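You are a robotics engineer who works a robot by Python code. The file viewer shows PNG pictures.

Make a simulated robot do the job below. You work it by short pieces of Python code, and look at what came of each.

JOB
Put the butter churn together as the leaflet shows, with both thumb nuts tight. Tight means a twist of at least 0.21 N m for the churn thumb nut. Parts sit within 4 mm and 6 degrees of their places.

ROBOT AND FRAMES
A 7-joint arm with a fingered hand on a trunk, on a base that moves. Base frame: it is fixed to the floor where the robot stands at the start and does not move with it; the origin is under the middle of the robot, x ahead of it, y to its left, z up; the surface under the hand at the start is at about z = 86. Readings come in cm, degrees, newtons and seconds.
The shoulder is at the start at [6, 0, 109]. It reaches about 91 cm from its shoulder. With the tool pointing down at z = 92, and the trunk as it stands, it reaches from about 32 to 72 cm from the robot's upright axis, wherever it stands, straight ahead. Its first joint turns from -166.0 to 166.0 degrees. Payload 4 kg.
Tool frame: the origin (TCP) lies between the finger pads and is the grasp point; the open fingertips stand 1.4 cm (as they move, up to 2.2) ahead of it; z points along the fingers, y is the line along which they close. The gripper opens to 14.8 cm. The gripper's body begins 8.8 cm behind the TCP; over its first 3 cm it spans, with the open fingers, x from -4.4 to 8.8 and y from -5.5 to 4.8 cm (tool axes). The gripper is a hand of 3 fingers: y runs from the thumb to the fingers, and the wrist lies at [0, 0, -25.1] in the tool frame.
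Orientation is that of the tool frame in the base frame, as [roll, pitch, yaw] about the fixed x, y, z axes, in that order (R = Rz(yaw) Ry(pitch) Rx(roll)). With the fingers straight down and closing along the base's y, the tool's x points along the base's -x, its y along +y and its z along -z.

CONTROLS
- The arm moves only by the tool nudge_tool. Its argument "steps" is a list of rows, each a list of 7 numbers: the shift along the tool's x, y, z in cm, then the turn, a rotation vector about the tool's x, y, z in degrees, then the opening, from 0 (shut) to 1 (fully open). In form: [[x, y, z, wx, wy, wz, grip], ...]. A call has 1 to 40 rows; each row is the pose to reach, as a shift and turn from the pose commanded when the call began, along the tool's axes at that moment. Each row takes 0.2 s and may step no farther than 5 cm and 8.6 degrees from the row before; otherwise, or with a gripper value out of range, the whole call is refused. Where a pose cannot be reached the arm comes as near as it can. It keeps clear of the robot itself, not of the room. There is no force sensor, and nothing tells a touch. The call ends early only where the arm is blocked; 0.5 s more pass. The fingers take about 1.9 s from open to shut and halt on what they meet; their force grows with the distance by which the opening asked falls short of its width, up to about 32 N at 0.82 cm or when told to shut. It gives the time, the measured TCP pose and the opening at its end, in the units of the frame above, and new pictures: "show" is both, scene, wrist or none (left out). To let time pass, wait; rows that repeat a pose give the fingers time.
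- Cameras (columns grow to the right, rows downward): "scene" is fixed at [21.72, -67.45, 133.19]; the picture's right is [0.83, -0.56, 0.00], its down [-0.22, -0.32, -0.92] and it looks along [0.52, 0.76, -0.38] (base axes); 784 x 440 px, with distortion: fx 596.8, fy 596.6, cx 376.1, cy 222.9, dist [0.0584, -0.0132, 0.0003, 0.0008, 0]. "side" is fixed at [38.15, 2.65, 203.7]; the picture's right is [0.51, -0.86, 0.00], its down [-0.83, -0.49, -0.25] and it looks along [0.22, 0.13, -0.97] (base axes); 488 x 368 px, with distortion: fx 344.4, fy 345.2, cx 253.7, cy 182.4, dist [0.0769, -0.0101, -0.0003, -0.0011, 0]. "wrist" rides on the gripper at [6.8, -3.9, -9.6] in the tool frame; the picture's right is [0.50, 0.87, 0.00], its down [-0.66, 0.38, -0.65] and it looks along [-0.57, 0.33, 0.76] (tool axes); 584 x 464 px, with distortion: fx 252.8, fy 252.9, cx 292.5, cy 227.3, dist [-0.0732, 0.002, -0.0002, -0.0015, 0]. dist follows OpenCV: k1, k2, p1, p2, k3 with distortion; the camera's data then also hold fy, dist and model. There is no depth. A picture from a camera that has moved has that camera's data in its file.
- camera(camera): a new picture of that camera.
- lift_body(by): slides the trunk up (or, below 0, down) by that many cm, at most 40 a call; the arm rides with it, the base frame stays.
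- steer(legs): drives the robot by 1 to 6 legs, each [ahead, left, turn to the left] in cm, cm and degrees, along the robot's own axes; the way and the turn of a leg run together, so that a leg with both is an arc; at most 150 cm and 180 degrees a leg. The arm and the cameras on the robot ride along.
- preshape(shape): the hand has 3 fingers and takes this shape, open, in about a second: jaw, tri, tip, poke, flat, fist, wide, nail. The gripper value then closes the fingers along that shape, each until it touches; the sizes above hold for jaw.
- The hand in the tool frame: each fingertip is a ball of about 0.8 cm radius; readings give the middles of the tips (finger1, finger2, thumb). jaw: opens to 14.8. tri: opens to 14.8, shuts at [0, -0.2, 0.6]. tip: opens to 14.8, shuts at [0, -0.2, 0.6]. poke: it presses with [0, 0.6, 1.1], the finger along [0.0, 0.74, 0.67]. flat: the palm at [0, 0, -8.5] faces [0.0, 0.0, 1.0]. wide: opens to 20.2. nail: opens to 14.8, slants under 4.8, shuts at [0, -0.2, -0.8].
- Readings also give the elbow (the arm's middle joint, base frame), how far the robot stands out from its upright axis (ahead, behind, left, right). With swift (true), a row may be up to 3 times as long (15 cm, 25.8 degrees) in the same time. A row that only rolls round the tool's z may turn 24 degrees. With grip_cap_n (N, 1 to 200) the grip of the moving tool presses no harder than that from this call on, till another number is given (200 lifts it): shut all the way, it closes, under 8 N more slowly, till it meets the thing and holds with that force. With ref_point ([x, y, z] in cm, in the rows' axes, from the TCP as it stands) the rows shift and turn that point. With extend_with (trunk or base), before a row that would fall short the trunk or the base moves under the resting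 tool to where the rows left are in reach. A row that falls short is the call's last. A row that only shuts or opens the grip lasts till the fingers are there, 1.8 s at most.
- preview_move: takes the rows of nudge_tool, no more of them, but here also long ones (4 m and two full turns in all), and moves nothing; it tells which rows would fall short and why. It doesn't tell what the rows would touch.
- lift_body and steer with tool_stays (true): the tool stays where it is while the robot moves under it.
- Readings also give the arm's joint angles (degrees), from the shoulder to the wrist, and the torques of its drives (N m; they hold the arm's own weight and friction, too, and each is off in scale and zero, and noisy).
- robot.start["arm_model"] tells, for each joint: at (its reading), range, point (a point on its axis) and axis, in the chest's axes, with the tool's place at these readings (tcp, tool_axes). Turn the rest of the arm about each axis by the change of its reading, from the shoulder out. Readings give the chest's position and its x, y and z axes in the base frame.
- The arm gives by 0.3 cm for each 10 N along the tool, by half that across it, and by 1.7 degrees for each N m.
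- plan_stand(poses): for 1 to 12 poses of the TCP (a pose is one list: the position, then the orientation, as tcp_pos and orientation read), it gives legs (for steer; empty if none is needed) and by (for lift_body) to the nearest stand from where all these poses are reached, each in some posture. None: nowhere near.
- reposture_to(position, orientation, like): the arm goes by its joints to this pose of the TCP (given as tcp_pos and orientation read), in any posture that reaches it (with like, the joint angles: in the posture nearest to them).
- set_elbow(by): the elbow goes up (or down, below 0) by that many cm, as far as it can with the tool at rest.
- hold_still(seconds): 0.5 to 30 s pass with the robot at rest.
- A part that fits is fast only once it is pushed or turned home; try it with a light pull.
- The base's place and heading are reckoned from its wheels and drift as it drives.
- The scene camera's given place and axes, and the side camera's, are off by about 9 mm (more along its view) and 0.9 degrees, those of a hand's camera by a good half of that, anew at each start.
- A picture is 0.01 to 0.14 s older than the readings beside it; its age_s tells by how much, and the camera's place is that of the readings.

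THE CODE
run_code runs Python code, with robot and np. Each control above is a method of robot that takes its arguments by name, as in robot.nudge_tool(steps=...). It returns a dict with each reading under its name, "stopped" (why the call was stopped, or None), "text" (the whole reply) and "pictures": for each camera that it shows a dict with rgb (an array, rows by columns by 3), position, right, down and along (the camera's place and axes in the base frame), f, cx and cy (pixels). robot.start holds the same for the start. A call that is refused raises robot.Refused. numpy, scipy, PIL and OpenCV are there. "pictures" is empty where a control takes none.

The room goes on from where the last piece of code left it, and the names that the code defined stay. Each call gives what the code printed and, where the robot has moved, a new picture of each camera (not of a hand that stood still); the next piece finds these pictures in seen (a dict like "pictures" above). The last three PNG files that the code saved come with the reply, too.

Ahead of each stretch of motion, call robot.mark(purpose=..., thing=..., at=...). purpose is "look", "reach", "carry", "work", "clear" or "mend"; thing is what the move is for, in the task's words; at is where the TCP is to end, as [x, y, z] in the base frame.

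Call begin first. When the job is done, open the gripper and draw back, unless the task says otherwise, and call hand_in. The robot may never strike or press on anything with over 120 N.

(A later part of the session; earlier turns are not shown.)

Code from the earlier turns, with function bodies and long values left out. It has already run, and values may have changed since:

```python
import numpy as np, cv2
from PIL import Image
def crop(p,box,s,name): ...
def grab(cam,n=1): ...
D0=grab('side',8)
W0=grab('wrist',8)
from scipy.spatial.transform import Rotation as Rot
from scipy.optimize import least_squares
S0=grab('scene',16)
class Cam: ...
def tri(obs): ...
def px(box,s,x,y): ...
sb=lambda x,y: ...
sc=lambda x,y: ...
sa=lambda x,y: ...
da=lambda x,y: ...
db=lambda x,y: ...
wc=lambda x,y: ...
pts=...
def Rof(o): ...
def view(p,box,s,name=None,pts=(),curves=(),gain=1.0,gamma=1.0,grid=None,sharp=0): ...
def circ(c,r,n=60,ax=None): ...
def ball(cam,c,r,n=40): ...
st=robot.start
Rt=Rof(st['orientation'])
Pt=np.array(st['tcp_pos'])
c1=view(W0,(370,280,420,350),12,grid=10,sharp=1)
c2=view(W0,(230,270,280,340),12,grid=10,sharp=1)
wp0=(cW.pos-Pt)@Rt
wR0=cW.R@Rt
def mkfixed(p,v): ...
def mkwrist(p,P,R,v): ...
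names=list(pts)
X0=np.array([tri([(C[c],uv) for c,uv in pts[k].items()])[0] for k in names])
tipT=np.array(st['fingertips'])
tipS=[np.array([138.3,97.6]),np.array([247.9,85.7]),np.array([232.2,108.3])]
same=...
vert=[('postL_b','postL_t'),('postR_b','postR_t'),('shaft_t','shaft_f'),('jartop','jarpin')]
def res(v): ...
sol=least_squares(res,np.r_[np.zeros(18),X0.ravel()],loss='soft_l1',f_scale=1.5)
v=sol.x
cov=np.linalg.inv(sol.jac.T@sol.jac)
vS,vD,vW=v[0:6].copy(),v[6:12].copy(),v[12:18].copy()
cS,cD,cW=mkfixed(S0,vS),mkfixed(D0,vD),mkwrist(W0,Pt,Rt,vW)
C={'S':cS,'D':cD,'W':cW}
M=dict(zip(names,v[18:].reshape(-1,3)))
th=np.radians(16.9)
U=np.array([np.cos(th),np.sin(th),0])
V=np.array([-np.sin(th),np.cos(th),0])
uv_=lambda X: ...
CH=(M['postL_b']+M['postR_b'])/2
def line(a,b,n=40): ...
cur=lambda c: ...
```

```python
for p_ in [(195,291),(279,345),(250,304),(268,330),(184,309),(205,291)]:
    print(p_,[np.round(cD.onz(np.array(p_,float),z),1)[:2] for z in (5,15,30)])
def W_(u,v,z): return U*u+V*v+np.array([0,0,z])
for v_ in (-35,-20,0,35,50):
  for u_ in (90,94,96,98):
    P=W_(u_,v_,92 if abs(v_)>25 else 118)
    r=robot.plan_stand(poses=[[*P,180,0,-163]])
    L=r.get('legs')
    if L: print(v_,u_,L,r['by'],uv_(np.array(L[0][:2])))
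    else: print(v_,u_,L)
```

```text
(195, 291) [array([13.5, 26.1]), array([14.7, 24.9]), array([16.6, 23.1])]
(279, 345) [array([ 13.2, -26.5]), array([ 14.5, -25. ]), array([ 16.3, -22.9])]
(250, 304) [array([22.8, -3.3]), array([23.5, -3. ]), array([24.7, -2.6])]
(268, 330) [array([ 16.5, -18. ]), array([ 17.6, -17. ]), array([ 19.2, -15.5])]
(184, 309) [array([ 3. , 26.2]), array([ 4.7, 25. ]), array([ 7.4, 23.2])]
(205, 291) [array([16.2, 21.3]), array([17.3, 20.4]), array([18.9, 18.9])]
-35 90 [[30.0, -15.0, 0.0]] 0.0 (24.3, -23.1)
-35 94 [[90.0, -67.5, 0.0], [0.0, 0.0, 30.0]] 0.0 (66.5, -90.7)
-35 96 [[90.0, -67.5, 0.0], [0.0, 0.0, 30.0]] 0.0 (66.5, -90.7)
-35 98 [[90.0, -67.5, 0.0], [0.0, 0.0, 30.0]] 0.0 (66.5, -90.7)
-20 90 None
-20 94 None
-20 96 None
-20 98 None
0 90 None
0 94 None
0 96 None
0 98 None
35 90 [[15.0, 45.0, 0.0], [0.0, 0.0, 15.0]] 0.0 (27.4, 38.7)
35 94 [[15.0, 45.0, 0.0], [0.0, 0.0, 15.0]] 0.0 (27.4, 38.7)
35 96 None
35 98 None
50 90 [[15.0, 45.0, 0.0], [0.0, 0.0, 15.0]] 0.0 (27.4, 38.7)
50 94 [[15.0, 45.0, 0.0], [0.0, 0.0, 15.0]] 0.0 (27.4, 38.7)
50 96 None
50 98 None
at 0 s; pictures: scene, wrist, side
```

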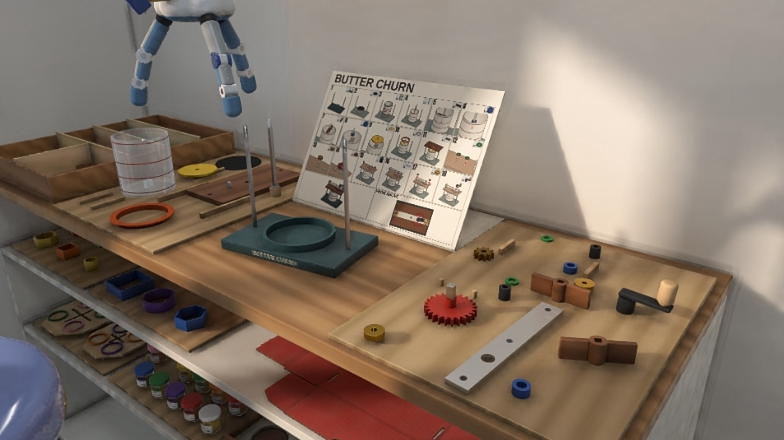

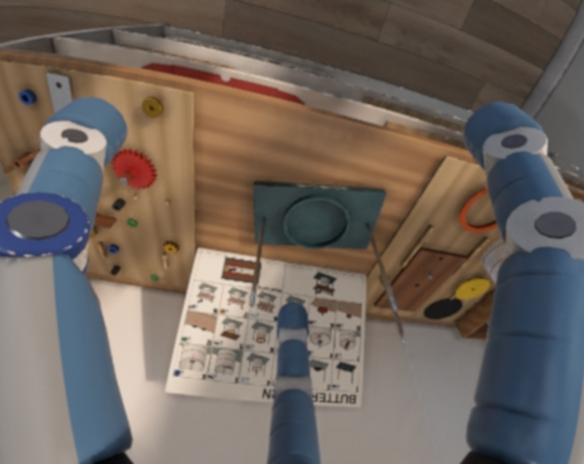

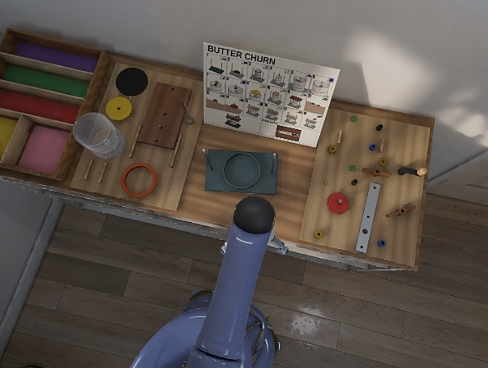

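```python
from scipy.ndimage import map_coordinates, gaussian_filter
def arc(c,r,a0,a1,n,R=None):
    t=np.linspace(a0,a1,n); p=np.stack([r*np.cos(t),r*np.sin(t),0*t],-1)
    return np.array(c,float)+(p if R is None else p@R.T)
def cyl(cam,c,r,z0,z1,parts='tbs',n=40,R=None):
    # curves of an upright cylinder: t full top, T far top, F near top, b near bottom, B far bottom, s sides
    c=np.array([c[0],c[1],0.]) if R is None else np.array(c,float)
    Rr=np.eye(3) if R is None else R
    d=(cam.pos-c)@Rr; a=np.arctan2(d[1],d[0]); h=np.arccos(min(0.999,r/np.hypot(d[0],d[1]))); o=[]
    Z=lambda z:c+Rr[:,2]*z
    if 't' in parts:o.append(arc(Z(z1),r,a,a+2*np.pi*(1-1/n),n,R))
    if 'T' in parts:o.append(arc(Z(z1),r,a+h,a+2*np.pi-h,n//2,R))
    if 'F' in parts:o.append(arc(Z(z1),r,a-h,a+h,n//2,R))
    if 'b' in parts:o.append(arc(Z(z0),r,a-h,a+h,n//2,R))
    if 'B' in parts:o.append(arc(Z(z0),r,a+h+.3,a+2*np.pi-h-.3,n//2,R))
    if 's' in parts:
        for s_ in(-1,1):
            e=r*(Rr@np.array([np.cos(a+s_*h),np.sin(a+s_*h),0])); o.append(line(Z(z0+.12*(z1-z0))+e,Z(z1-.12*(z1-z0))+e,max(4,n//5)))
    return o
def prep(p):
    if 'g' not in p:
        im=p.get('f32',p['rgb']).astype(np.float32); p['g']=cv2.GaussianBlur(im,(0,0),0.6)
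    return p['g']
def findedges(p,uv,nrm,w,feat=None):
    g=prep(p); s=np.arange(-w-0.5,w+0.51,0.25)
    Q=uv[:,None,:]+s[None,:,None]*nrm[:,None,:]
    prof=cv2.remap(g,Q[...,0].astype(np.float32),Q[...,1].astype(np.float32),cv2.INTER_CUBIC)
    if feat is not None: prof=feat(prof)[...,None]
    d=np.linalg.norm(prof[:,4:]-prof[:,:-4],axis=2); sc_=s[2:-2]
    dw=d*np.exp(-0.5*(sc_/(1.3*w))**2)
    i=np.argmax(dw,1); i=np.clip(i,1,len(sc_)-2); k=np.arange(len(uv))
    for _ in range(3):
        i=np.clip(i+(d[k,i+1]>d[k,i]).astype(int)-((d[k,i-1]>d[k,i])&(d[k,i+1]<=d[k,i])).astype(int),1,len(sc_)-2)
    a,b,c=d[k,i-1],d[k,i],d[k,i+1]; den=a-2*b+c
    off=sc_[i]+0.25*np.where(den<-1e-6,0.5*(a-c)/np.minimum(den,-1e-6),0).clip(-1,1)
    ok=(b>=a)&(b>=c)&(uv[:,0]>2)&(uv[:,1]>2)&(uv[:,0]<g.shape[1]-3)&(uv[:,1]<g.shape[0]-3)
    if 'mask' in p:
        ok&=~p['mask'][np.clip(uv[:,1].round().astype(int),0,g.shape[0]-1),np.clip(uv[:,0].round().astype(int),0,g.shape[1]-1)]
    return off,np.where(ok,b,0)
def fit(model,x0,ws=(3,2,1.5,1.2),prior=None,thr=4,fs=0.4,verbose=True):
    # model(x)-> list of (cam, pts3d[, feat])
    x=np.array(x0,float); x0=x.copy()
    for w in ws:
        E=[]
        for it in model(x):
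            cam,P=it[:2]; uv=cam.proj(P); t=np.gradient(uv,axis=0); t/=np.linalg.norm(t,axis=1)[:,None]+1e-9
            n=np.c_[-t[:,1],t[:,0]]; off,sg=findedges(cam.p,uv,n,w,it[2] if len(it)>2 else None)
            E.append((uv+off[:,None]*n,n,np.sqrt(np.clip((sg-thr)/12,0,1))))
        def r(x):
            o=[((it[0].proj(it[1])-e)*n).sum(1)*wt for it,(e,n,wt) in zip(model(x),E)]
            if prior is not None: o.append(0.3*(x-x0)/np.array(prior))
            return np.concatenate(o)
        s=least_squares(r,x,loss='cauchy',f_scale=fs*max(1,w/1.5)); x=s.x
    wt=np.concatenate([e[2] for e in E]); rr=s.fun[:len(wt)][wt>0.3]
    fit.E=E; fit.sd=np.sqrt(np.diag(np.linalg.pinv(s.jac.T@s.jac)))*0.4
    if verbose: print('fit',np.round(x,3),'sd',np.round(fit.sd,3),'med',round(float(np.median(np.abs(rr))),2),'n',len(rr),'/',len(wt))
    return x
def show(model,x,name,size=700,margin=12,gamma=0.8,sharp=0.5,clean=False):
    cams=[]
    for it in model(x):
        if not any(it[0].p is c.p for c in cams): cams.append(it[0])
    tiles=[]
    for c in cams:
        cs=[it[0].proj(it[1]) for it in model(x) if it[0].p is c.p]; A=np.vstack(cs)
        h,w=c.p['rgb'].shape[:2]; A=np.clip(A,0,[w,h])
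        m=(A.min(0)+A.max(0))/2; hw=int(np.ceil((A.max(0)-A.min(0)).max()/2+margin)); m=m.round()
        box=(m[0]-hw,m[1]-hw,m[0]+hw,m[1]+hw)
        for cv_ in ([cs,[]] if clean else [cs]):
            t=view(c.p,box,size/(2*hw),curves=cv_,gamma=gamma,sharp=sharp,grid=10 if hw<60 else 20); tiles.append(cv2.resize(t,(size,size)))
    while len(tiles)>3 and len(tiles)%3: tiles.append(np.zeros_like(tiles[0]))
    im=np.hstack(tiles) if len(tiles)<=3 else np.vstack([np.hstack(tiles[i:i+3]) for i in range(0,len(tiles),3)])
    Image.fromarray(im).save(name)
ZB=86.82
m=lambda x:[(c,k) for c in (cS,cD,cW) for k in cyl(c,x[:2],x[2],x[3],x[4],'Tb')]
x=fit(m,[74.86,76.83,5.1,ZB,ZB+0.3],prior=[1,1,1,0.3,0.3]); show(m,x,'a.png',600)
m=lambda x:[(c,k) for c in (cS,cD,cW) for k in cyl(c,x[:2],x[2],88.19,x[4],'t',60)+cyl(c,x[:2],x[3],88.19,x[4],'t',60)]
x=fit(m,[65.26,23.73,5.4,5.85,89.4],ws=(1.5,1.2,1),prior=[1,1,1,1,1]); show(m,x,'b.png',600)
m=lambda x:[(c,k) for c in (cS,cD) for k in cyl(c,x[:2],x[2],x[3],x[4],'Tbs',60)]
x=fit(m,[50.54,69.58,5.1,ZB,99.9],prior=[1,1,1,1,1]); show(m,x,'c.png',700)
m=lambda x:[(c,k) for c in (cS,cD,cW) for k in cyl(c,x[:2],x[2],x[3],x[4],'Tb')]
x=fit(m,[63.25,74.07,4.1,87.9,88.34],prior=[1,1,1,0.3,0.3])
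m=lambda x:[(c,k) for c in (cS,cD) for k in cyl(c,x[:2],x[2],x[3],x[4],'Tb')+cyl(c,x[:2],x[5],x[3],x[4],'t')]
x=fit(m,[44.83,52.72,5.3,87.6,87.96,4.2],prior=[1,1,1,0.3,0.3,1])
```

```text
fit [74.88  76.883  5.79  87.032 87.273] sd [0.033 0.055 0.03  0.047 0.045] med 0.15 n 114 / 120
fit [65.251 23.755  5.438  5.982 89.568] sd [0.02  0.031 0.048 0.014 0.026] med 0.15 n 176 / 360
fit [50.602 70.043  5.807 87.618 99.882] sd [0.021 0.058 0.018 0.037 0.031] med 0.21 n 156 / 168
fit [63.374 74.099  4.565 88.252 88.33 ] sd [0.028 0.05  0.027 0.04  0.044] med 0.15 n 118 / 120
fit [44.9   52.94   4.856 87.404 88.007  4.881] sd [0.019 0.04  0.026 0.044 0.024 0.019] med 0.16 n 154 / 160
at 0 s; pictures: a.png, b.png, c.png
```

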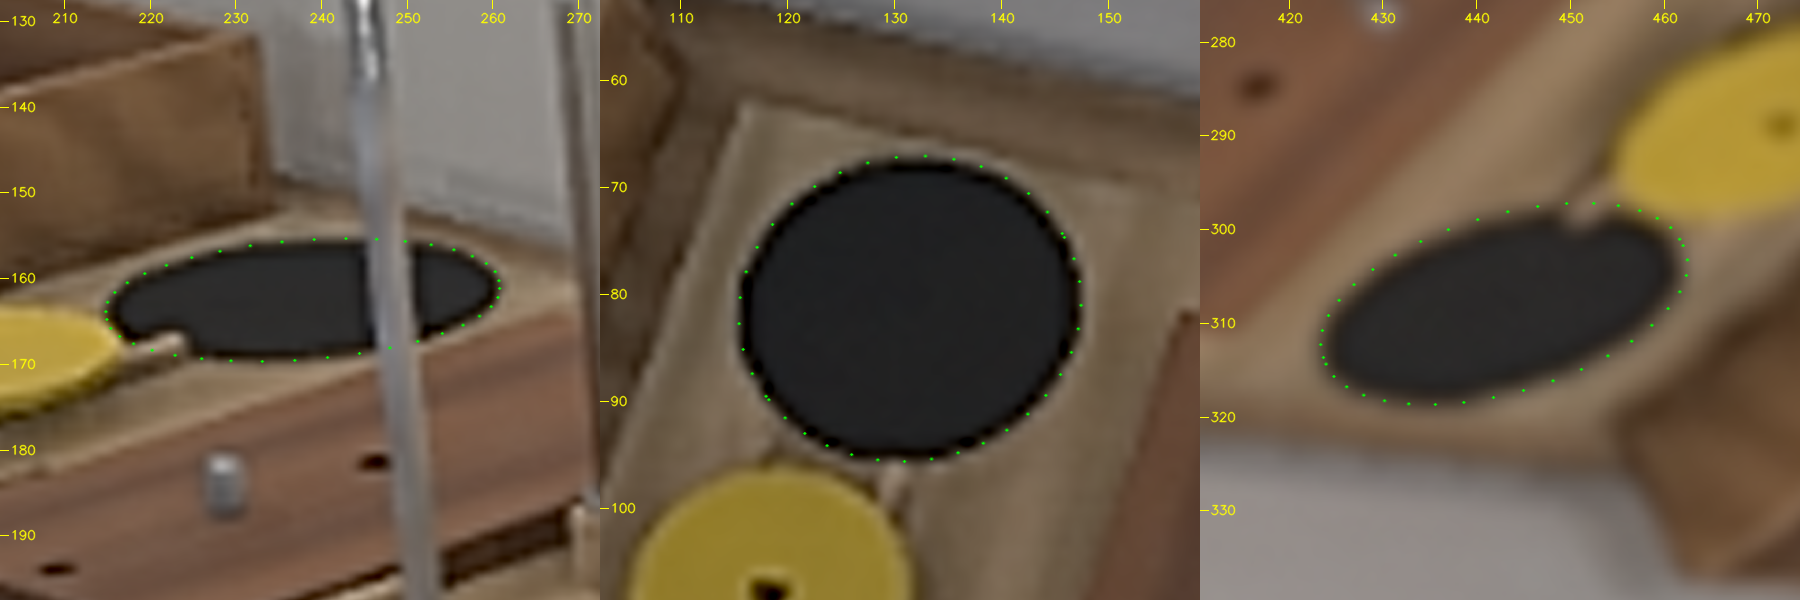

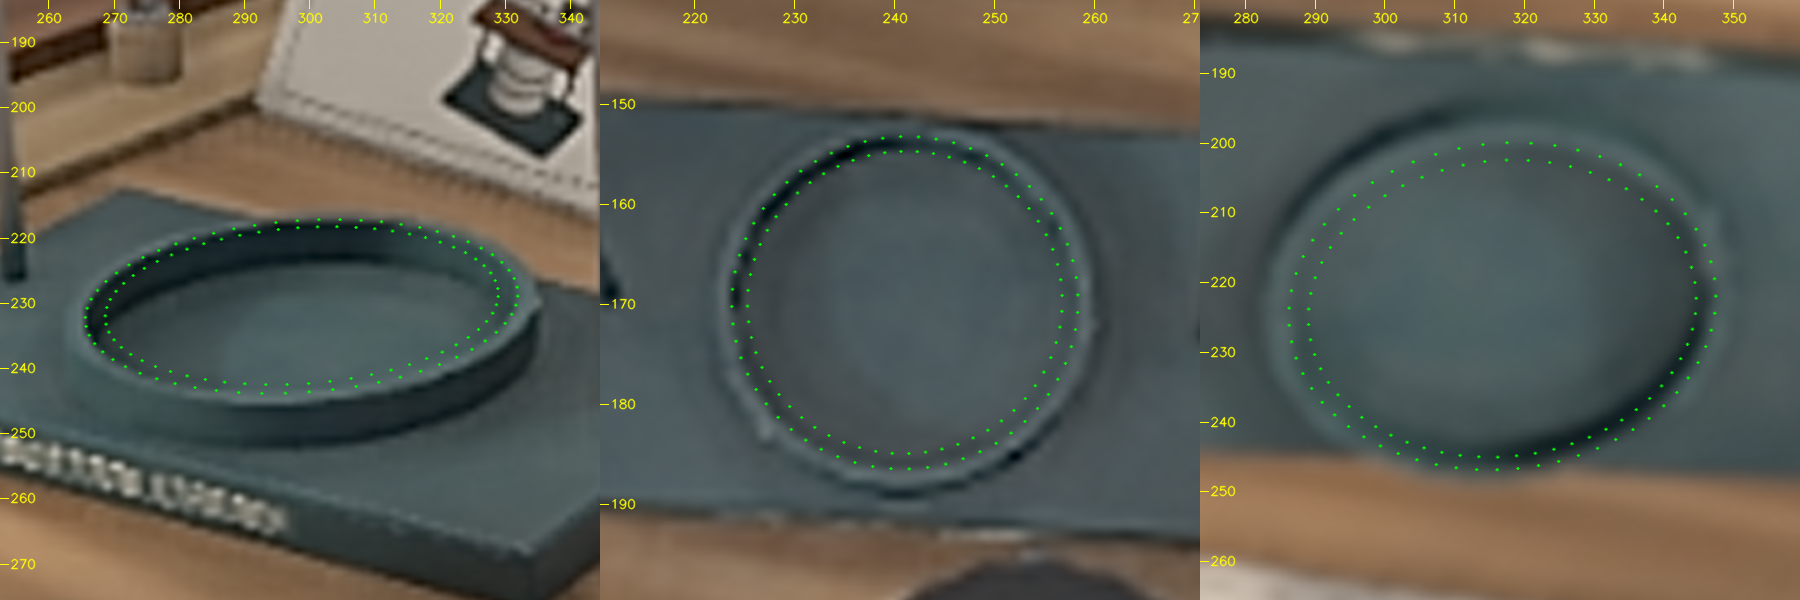

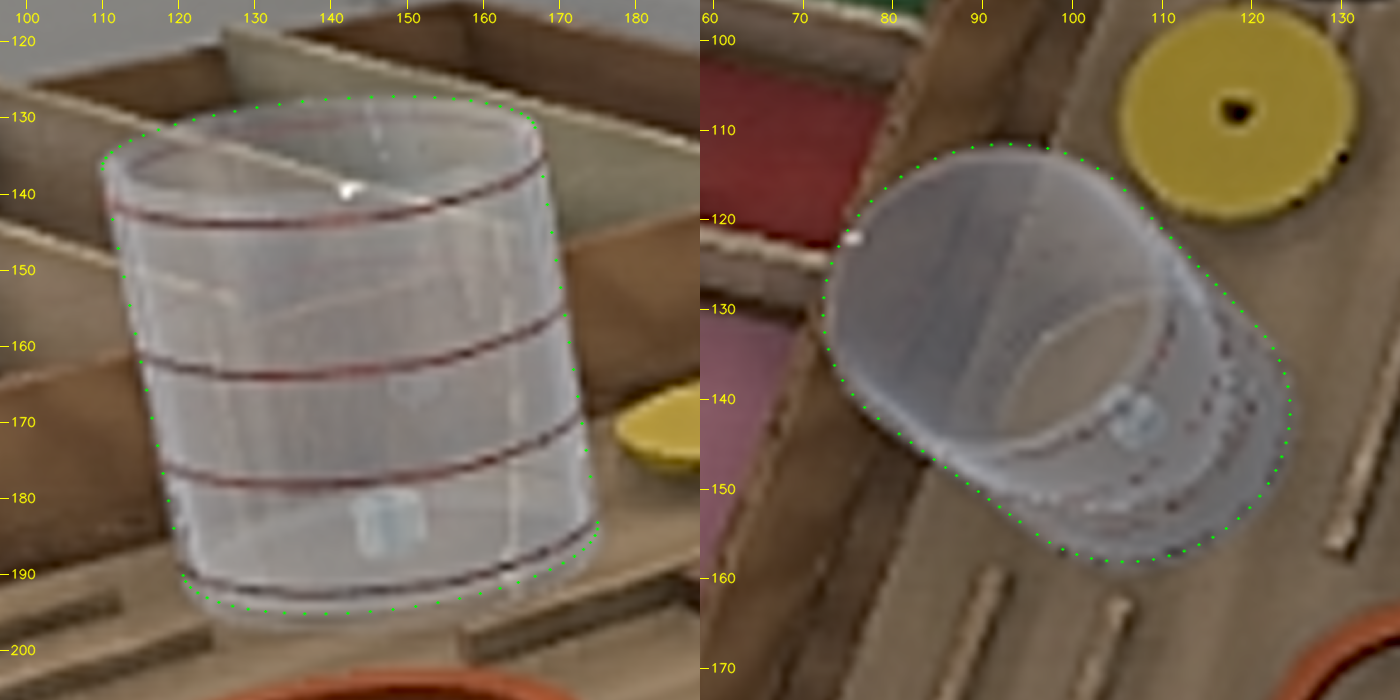

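```python
LOG=[]
class St: pass
cur=St()
def upd(r,pr=True):
    cur.r=r; cur.P=np.array(r['tcp_pos']); cur.R=Rof(r['orientation']); LOG.append({k:v for k,v in r.items() if k!='pictures'})
    if pr: print('t',r['clock'],'tcp',r['tcp_pos'],r['orientation'],'w',r['width'],'stop',r['stopped'],'\n  q',r['joint angles'],'tq',r['joint torques'],'base',r['robot x, y, heading'],'chest',r['chest position'])
    return r
robot.mark(purpose='reach',thing='rubber mat',at=[49.2,65.8,119.0])
r=upd(robot.steer(legs=[[13.8,43.65,16.9]])); print(r['text'])
```

```text
t 3.1 tcp [49.61, 66.45, 119.03] [180.0, 0.1, -163.0] w 14.79 stop None 
  q [16.6, 9.4, 32.0, 84.2, -4.9, 87.8, -74.8] tq [-0.29, -8.98, 0.73, -6.8, -0.07, 0.02, 0.0] base [7.57, 45.49, 17.1] chest [7.74, 45.66, 108.99]
clock: 3.1
tcp_pos: [49.61, 66.45, 119.03]
orientation: [180.0, 0.1, -163.0]
width: 14.79
shape: jaw
fingertips: [[7.14, 4.07, 0.64], [-7.07, 4.13, 0.64], [-0.02, -8.27, 0.59]]
joint angles: [16.6, 9.4, 32.0, 84.2, -4.9, 87.8, -74.8]
joint torques: [-0.29, -8.98, 0.73, -6.8, -0.07, 0.02, 0.0]
elbow: [22.0, 49.32, 141.74]
trunk travel left (down, up): [-52.5, 6.5]
robot x, y, heading: [7.57, 45.49, 17.1]
stands out: [54.4, 33.6, 33.5, 31.0]
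chest position: [7.74, 45.66, 108.99]
chest axes: [[0.9562, 0.2927, -0.0001], [-0.2927, 0.9562, -0.0004], [0.0, 0.0004, 1.0]]
at 3 s; pictures: scene, wrist, side
```

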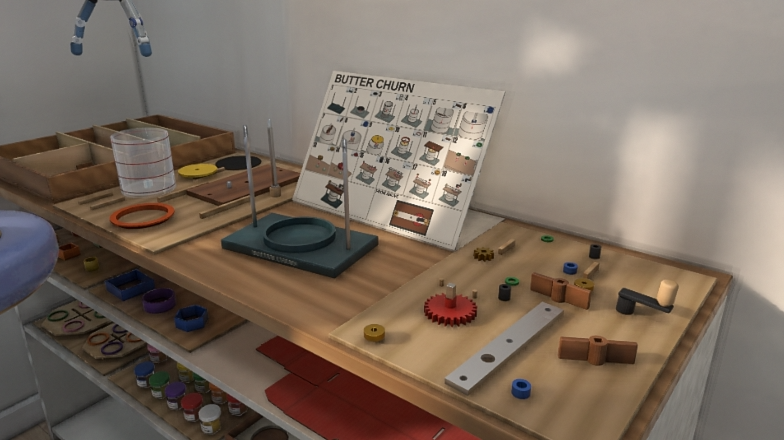

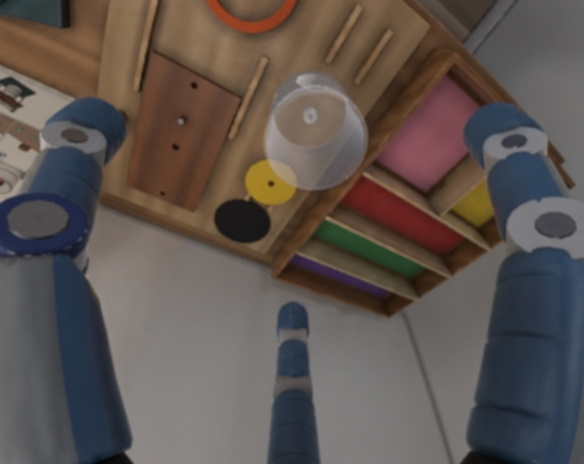

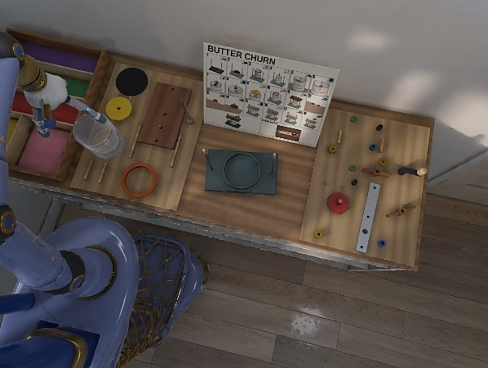

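```python
def snap(cams='SDW',n=3):
    o={}
    for c in cams:
        p=grab({'S':'scene','D':'side','W':'wrist'}[c],n); p['P']=cur.P.copy(); p['R']=cur.R.copy(); p['stand']=STAND; p['tips']=np.array(cur.r['fingertips']); p['clock']=cur.r['clock']; p['shape']=cur.r['shape']; o[c]=p
    SN.append(o); return o
SN=[]; STAND=0
for p in (S0,D0,W0): p.update(P=Pt,R=Rt,stand=0,tips=tipT,clock=0,shape='jaw')
SN.append({'S':S0,'D':D0,'W':W0})
STAND=1
s1=snap()
c=mkfixed(s1['D'],vD); c2=mkfixed(s1['S'],vS)
cv_=lambda c:[(c.proj(line(W_(u,-10,z),W_(u,90,z),80)),i) for i,(u,z) in enumerate([(49.3,86.2),(44,86.2),(39,86.2),(44,0)])]
view(s1['D'],(0,130,260,368),5,'a.png',curves=cv_(c),gamma=0.7,grid=10)
view(s1['S'],(0,150,260,400),4,'b.png',curves=cv_(c2),gamma=0.7,grid=10)
view(s1['W'],(100,0,420,280),4.5,'c.png',gamma=0.8,grid=10,sharp=1)
```

```text
at 3 s; pictures: a.png, b.png, c.png
```

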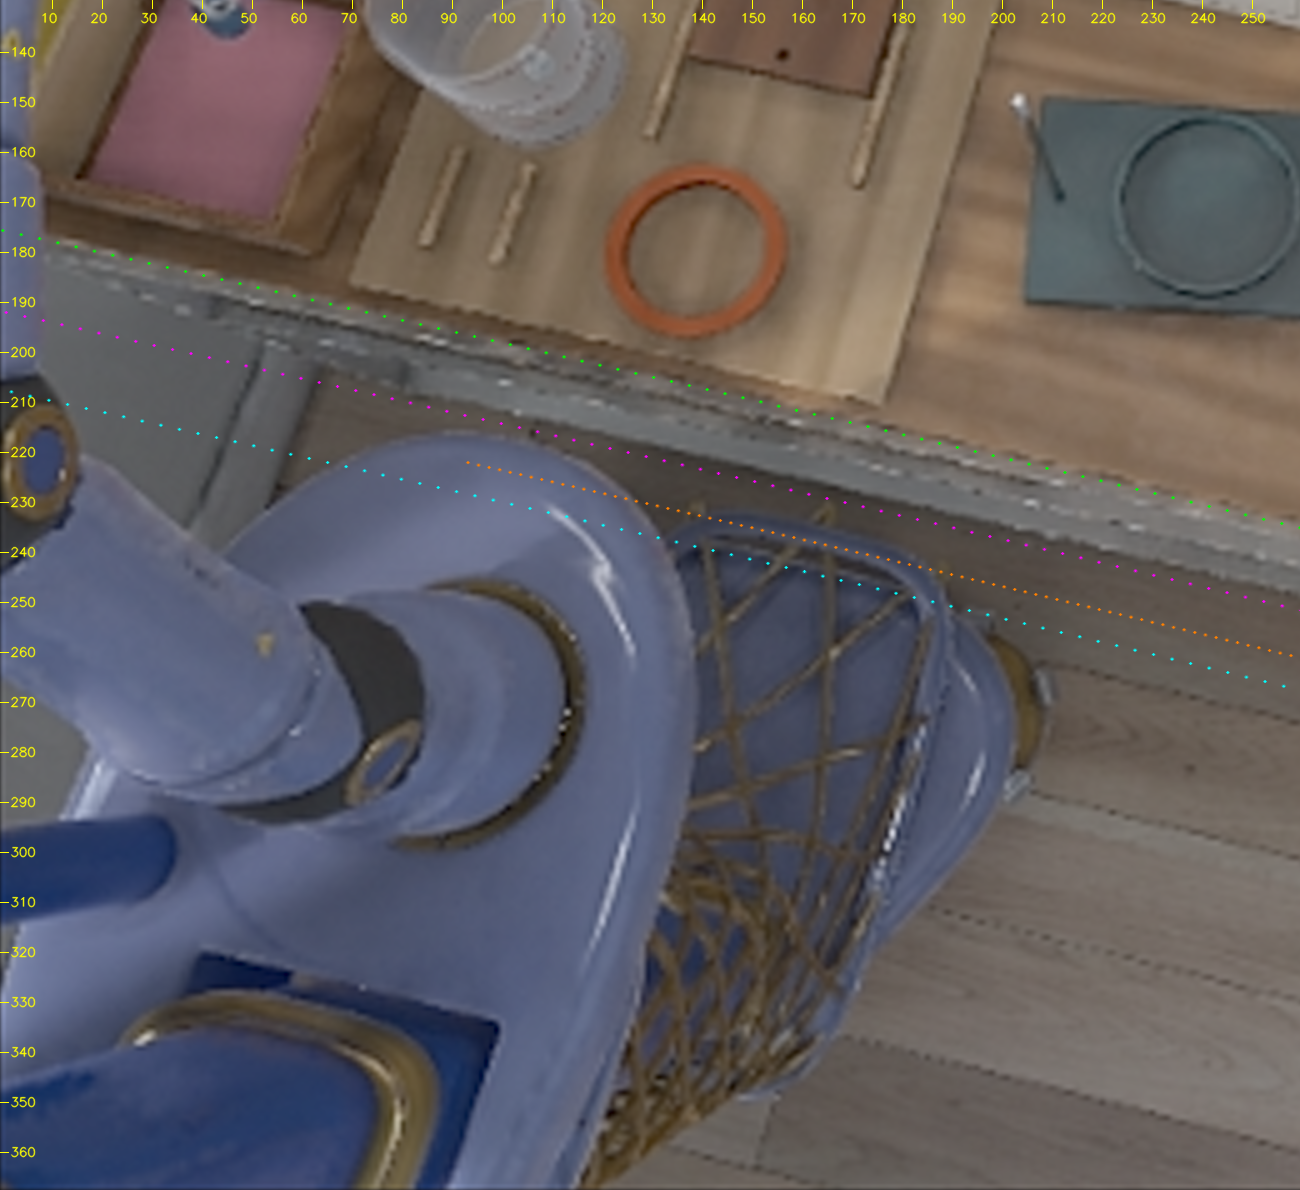

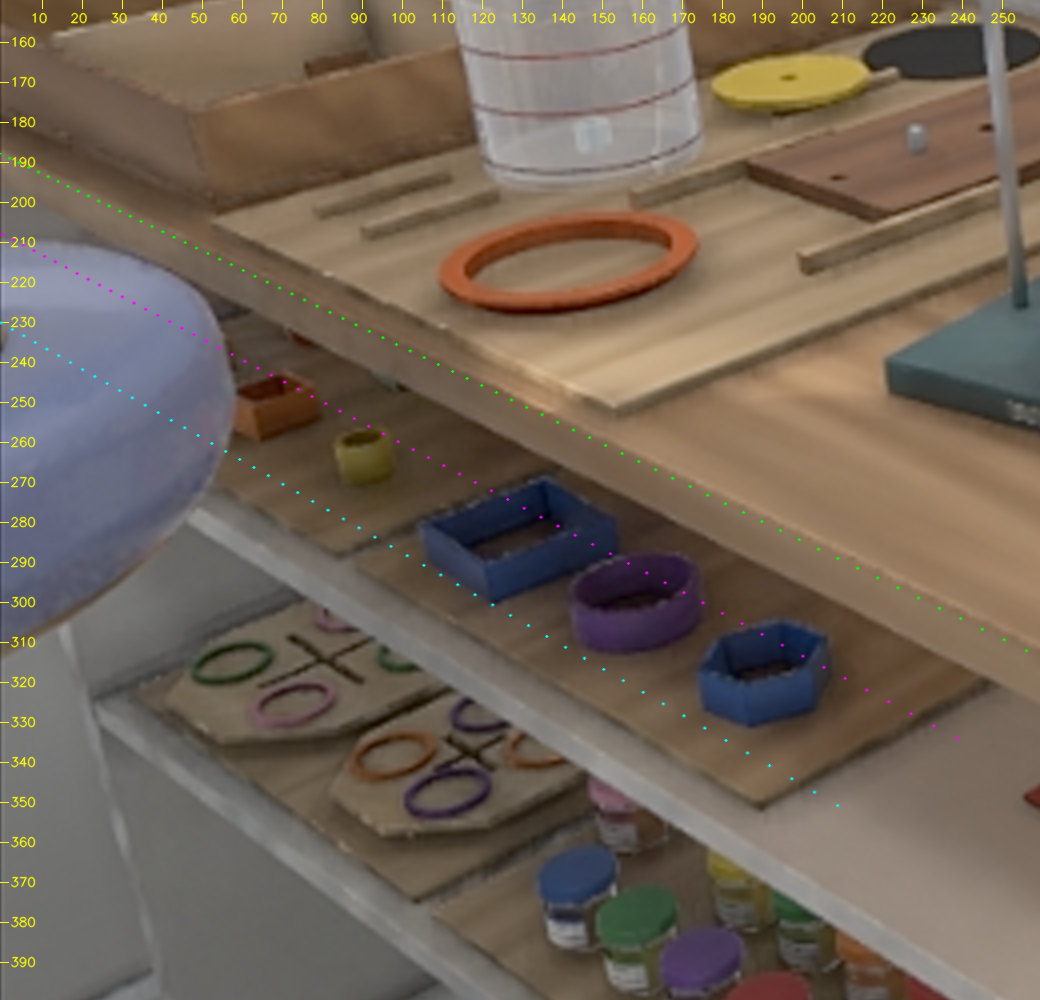

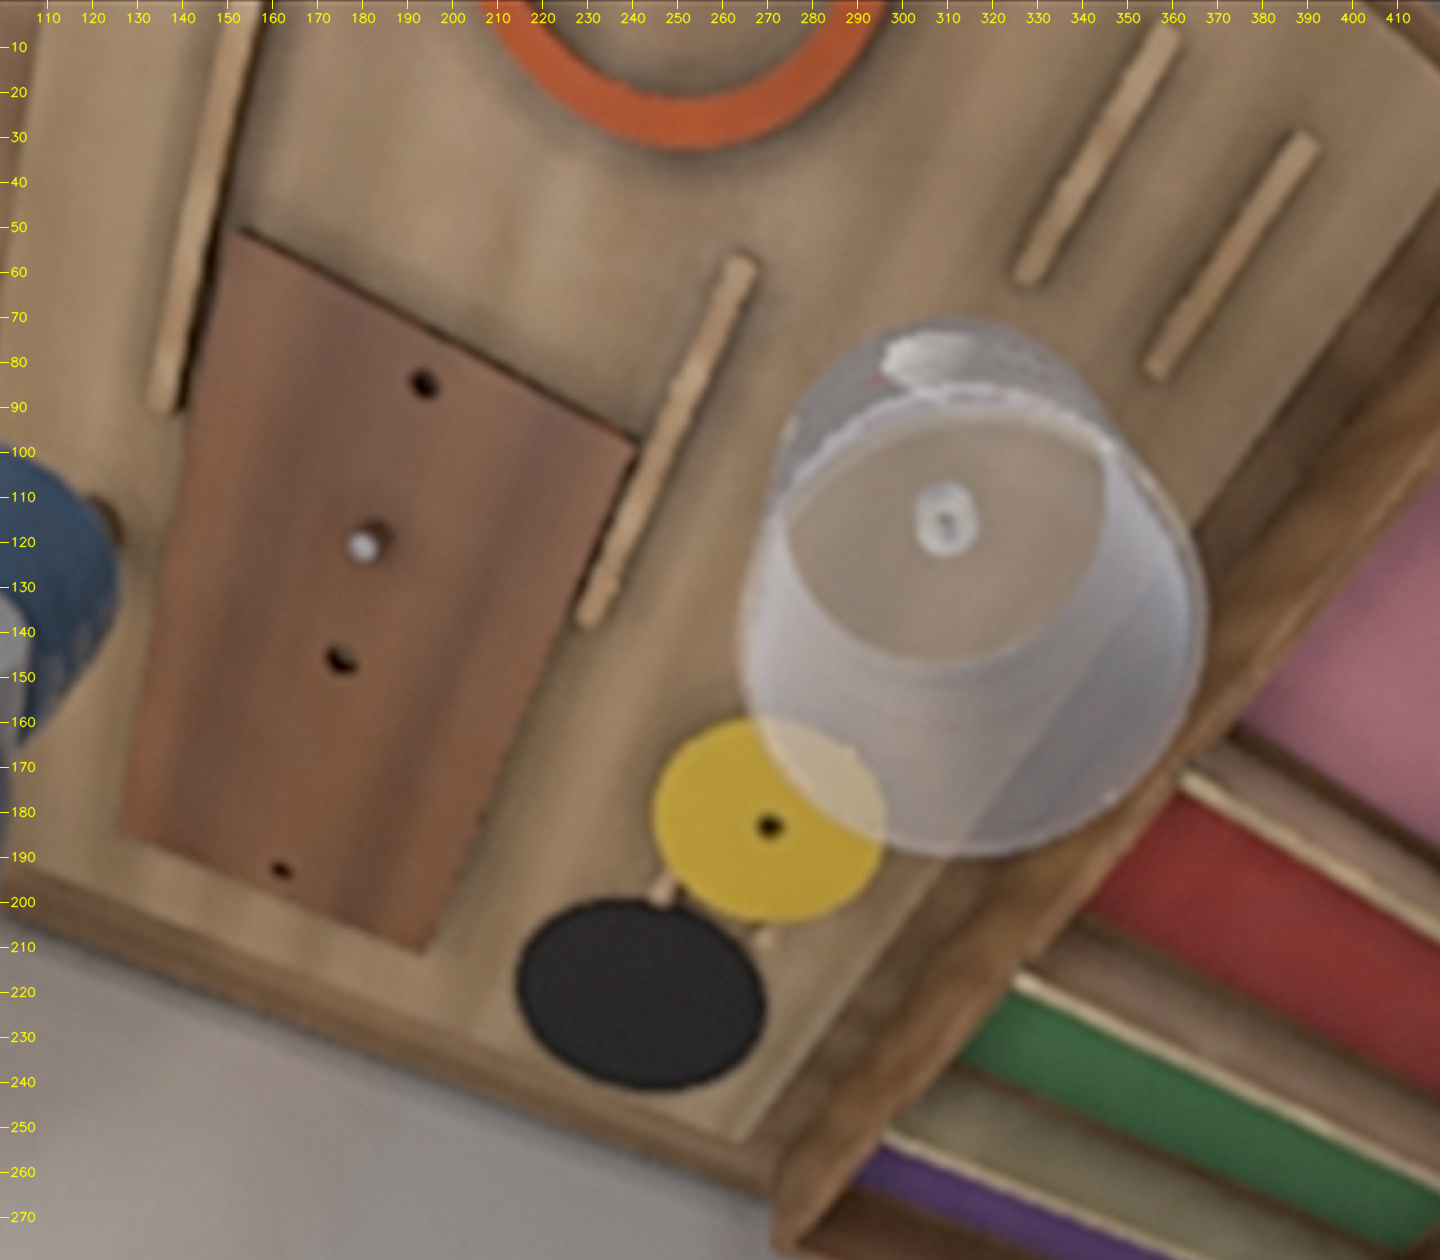

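```python
from scipy.sparse import lil_matrix
def Rz(a):
    a=np.radians(a); return np.array([[np.cos(a),-np.sin(a),0],[np.sin(a),np.cos(a),0],[0,0,1.]])
# nominal mount, from the camera's own data
print(Cam(s1['W']).R@s1['W']['R'], (Cam(s1['W']).pos-s1['W']['P'])@s1['W']['R'])
_al=np.array([-0.5666,0.3271,0.7563]); _al/=np.linalg.norm(_al); _ri=np.array([0.5,np.sqrt(3)/2,0]); _al-=_ri*(_al@_ri); _al/=np.linalg.norm(_al)
wR0=np.array([_ri,np.cross(_al,_ri),_al]); wp0=np.array([6.8,-3.926,-9.55])
def toolpose(p):
    # tool pose in the wheel frame, out of the hand camera's own data
    c=Cam(p); R=c.R.T@wR0; return c.pos-R@wp0,R
for s_ in SN:
    P,R=toolpose(s_['W']); print(P,Rot.from_matrix(R).as_euler('xyz',degrees=True),s_['W']['P'])
    for p in s_.values(): p['P2'],p['R2']=P,R
STO={0:np.zeros(3),1:np.zeros(3)}; STC={0:np.zeros(3),1:np.array([7.7,45.6,0])}
def tomap(P,R,k,o=None):
    o=STO[k] if o is None else o; Q=Rz(o[2]); return Q@(P-STC[k])+STC[k]+[o[0],o[1],0],Q@R
def wcam(p,v=None,o=None):
    P,R=tomap(p['P2'],p['R2'],p['stand'],o); return mkwrist(p,P,R,vW if v is None else v)
OBS=[]  # (picture, kind, name, uv, sigma)
for k,o in pts.items():
    for c_,uv in o.items(): OBS.append(({'S':S0,'D':D0,'W':W0}[c_],c_,k,np.array(uv,float),0.5))
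def add(p,kind,d,f=None,sig=0.5):
    for k,uv in d.items(): OBS.append((p,kind,k,np.array(uv,float) if f is None else f(*uv),sig))
add(s1['W'],'W',dict(lid_h0=(424,384),stub=(363,547),lid_h2=(341,659),lid_h3=(281,870),yel=(770,826),jarpin=(947,527),lid_FR=(238,234),lid_FL=(640,448),lid_BL=(423,956),lid_BR=(119,835),boardL_BL=(742,1142)),lambda x,y:px((100,0),4.5,x,y))
add(D0,'D',dict(lid_FR=(1045,772),lid_FL=(825,727),lid_BL=(946,373),lid_BR=(1151,418),boardL_BL=(697,255)),da)
add(S0,'S',dict(lid_FR=(220.8,202.3),lid_FL=(185.2,190.0)))
same[3]+=['lid_FR','lid_FL','lid_BL','lid_BR']; same[0]+=['boardL_BL']
TOBS=[(S0,'S',i,tipS[i],0.8) for i in range(3)]
EXTRA=[]
def BA(verbose=True,only=None):
    global vS,vD,vW,M
    names=sorted({o[2] for o in OBS}); idx={k:i for i,k in enumerate(names)}
    sts=sorted(k for k in STO if k>0)
    def camof(p,kind,v,so): return mkfixed(p,v[0:6]) if kind=='S' else mkfixed(p,v[6:12]) if kind=='D' else wcam(p,v[12:18],so[p['stand']])
    v0=np.r_[vS,vD,vW]
    for k in names:
        if k not in M: M[k]=tri([(camof(o[0],o[1],v0,STO),o[3]) for o in OBS if o[2]==k])[0]
    groups={}
    for o in OBS: groups.setdefault(id(o[0]),[]).append(o)
    G=[(g[0][0],g[0][1],[idx[o[2]] for o in g],np.array([o[3] for o in g]),np.array([o[4] for o in g])[:,None]) for g in groups.values()]
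    n0=18+3*len(sts)
    def res(v):
        so={0:np.zeros(3)}; so.update({k:v[18+3*i:21+3*i] for i,k in enumerate(sts)}); X=v[n0:].reshape(-1,3); r=[]
        for p,kind,ii,uv,sg in G: r.append(((camof(p,kind,v,so).proj(X[ii])-uv)/sg).ravel())
        r+=[v[0:3]/0.7,v[3:6]/0.55,v[6:9]/0.7,v[9:12]/0.55,v[12:15]/0.4,v[15:18]/0.35,v[18:n0]/3]
        for p,kind,i,uv,sg in TOBS:
            P,R=tomap(p['P2'],p['R2'],p['stand'],so[p['stand']]); T=(p['tips'][i]-[0,0,0.15]) if isinstance(i,int) else i
            r.append((camof(p,kind,v,so).proj(P+R@T)-uv)/sg)
        for g in same:
            z=X[[idx[k] for k in g if k in idx],2]; r.append((z-z.mean())/0.05)
        for a,b in vert: r.append((X[idx[a],:2]-X[idx[b],:2])/0.08)
        for f in EXTRA: r.append(np.atleast_1d(f(v,so,lambda k:X[idx[k]])))
        return np.concatenate(r)
    s=least_squares(res,np.r_[v0,np.concatenate([STO[k] for k in sts]),np.concatenate([M[k] for k in names])],loss='soft_l1',f_scale=1.5,xtol=1e-6,ftol=1e-6)
    v=s.x; sd=np.sqrt(np.diag(np.linalg.inv(s.jac.T@s.jac)))
    vS,vD,vW=v[0:6].copy(),v[6:12].copy(),v[12:18].copy()
    for i,k in enumerate(sts): STO[k]=v[18+3*i:21+3*i].copy()
    for k in names: M[k]=v[n0:].reshape(-1,3)[idx[k]].copy()
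    if verbose:
        print('cost',round(s.cost,1)); print('S',vS,sd[:6]); print('D',vD,sd[6:12]); print('W',vW,sd[12:18])
        for i,k in enumerate(sts): print('stand',k,STO[k],sd[18+3*i:21+3*i])
        for p,kind,ii,uv,sg in G:
            e=camof(p,kind,v,STO).proj(v[n0:].reshape(-1,3)[ii])-uv; n=np.linalg.norm(e,axis=1)
            print(kind,p['clock'],'rms',round(float(np.sqrt((n**2).mean())),2),[(names[ii[j]],np.round(e[j],1)) for j in np.where(n>1.2)[0]])
BA()
print('board z',M['boardL_FR'][2])
cw=wcam(s1['W'])
for q in [(200,236),(265,264.5),(110,203)]: print('back edge',uv_(cw.onz(np.array(q,float),86.2)))
for q in [(325,216),(362,170),(297,250)]: print('box',uv_(cw.onz(np.array(q,float),92.5)),uv_(cw.onz(np.array(q,float),86.2)))
for k in ['lid_FR','lid_FL','lid_BL','lid_BR','boardL_BL','mat','yel','jarpin']: print(k,M[k],uv_(M[k]))
```

```text
[[ 0.5    0.866  0.   ]
 [-0.655  0.378 -0.654]
 [-0.567  0.327  0.756]] [ 6.705 -3.822 -9.502]
[ 46.134   7.602 118.971] [-179.999    0.01   179.969] [ 46.16   7.63 119.04]
[ 49.673  66.575 118.981] [-179.982    0.106 -162.999] [ 49.61  66.45 119.03]
cost 42.2
S [-0.124  0.594  0.109  0.568  0.529 -0.575] [0.357 0.449 0.182 0.112 0.232 0.122]
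D [-0.237 -0.339 -0.026  0.022  0.091 -0.606] [0.37  0.42  0.531 0.212 0.161 0.25 ]
W [-0.633 -0.014  1.221 -0.18  -0.057  0.319] [0.147 0.338 0.148 0.142 0.179 0.201]
stand 1 [-0.538 -1.189 -0.184] [0.295 0.486 0.248]
S 0 rms 0.38 [('lid_FR', array([ 1.4, -0.1]))]
D 0 rms 0.39 [('lid_FR', array([-1.3,  0.1]))]
W 0 rms 0.4 []
W 3.1 rms 0.19 []
board z 86.73013068434082
back edge (103.3, 45.3)
back edge (104.5, 62.1)
back edge (103.9, 26.1)
box (80.7, 62.8) (84.5, 66.1)
box (70.5, 62.5) (72.4, 65.9)
box (90.5, 62.9) (96.1, 66.3)
lid_FR [60.139 49.037 88.111] (71.8, 29.4)
lid_FL [56.274 61.42  88.09 ] (71.7, 42.4)
lid_BL [79.155 68.215 88.107] (95.6, 42.3)
lid_BR [83.116 55.908 88.104] (95.8, 29.3)
boardL_BL [78.587 86.664 86.742] (100.4, 60.1)
mat [74.859 76.912 87.092] (94.0, 51.8)
yel [63.212 74.031 88.324] (82.0, 52.5)
jarpin [50.54  69.794 89.038] (68.6, 52.1)
at 3 s; pictures: none, as the robot has not moved
```

```python
robot.mark(purpose='reach',thing='rubber mat',at=[52.8,70.5,119.0])
r=upd(robot.steer(legs=[[4.2,3.0,0]]))
r=upd(robot.lift_body(by=5.5,tool_stays=True)); print(r['trunk travel left (down, up)'])
STAND=2; STC[2]=np.array([*r['chest position'][:2],0]); STO[2]=STO[1].copy()
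def snap(cams='SDW',n=3):
    o={}
    for c in 'W'+cams.replace('W',''):
        p=grab({'S':'scene','D':'side','W':'wrist'}[c],n); p['P']=cur.P.copy(); p['R']=cur.R.copy(); p['stand']=STAND; p['tips']=np.array(cur.r['fingertips']); p['clock']=cur.r['clock']; p['shape']=cur.r['shape']; o[c]=p
    P,R=toolpose(o['W'])
    for p in o.values(): p['P2'],p['R2']=P,R
    cur.P2,cur.R2=P,R; SN.append(o); return o
def cams(s): return {c:(mkfixed(p,vS) if c=='S' else mkfixed(p,vD) if c=='D' else wcam(p)) for c,p in s.items()}
s2=snap(); print(cur.P2,Rot.from_matrix(cur.R2).as_euler('xyz',degrees=True))
c=cams(s2)
ks=['lid_h0','stub','lid_h2','lid_h3','yel','jarpin','lid_FR','lid_FL','lid_BL','lid_BR','boardL_BL']
view(s2['W'],(60,0,380,280),4.5,'c.png',gamma=0.8,grid=10,sharp=1,pts=[c['W'].proj(M[k]) for k in ks])
```

```text
t 4.4 tcp [52.71, 70.42, 119.11] [180.0, 0.1, -163.0] w 14.79 stop None 
  q [16.6, 9.4, 32.0, 84.2, -4.9, 87.8, -74.8] tq [-0.25, -9.27, 0.79, -6.63, 0.04, -0.1, -0.05] base [10.99, 49.49, 16.9] chest [10.82, 49.7, 108.99]
t 5.9 tcp [52.73, 70.43, 119.06] [180.0, 0.1, -163.0] w 14.79 stop None 
  q [16.8, 9.5, 31.5, 93.5, -5.1, 78.4, -74.6] tq [-0.16, -9.42, 0.91, -7.07, 0.03, 0.07, -0.05] base [10.97, 49.47, 16.9] chest [10.76, 49.68, 114.28]
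[-58.0, 1.0]
[ 52.712  70.568 119.026] [-179.936    0.003 -162.938]
at 6 s; pictures: scene, wrist, side, c.png
```

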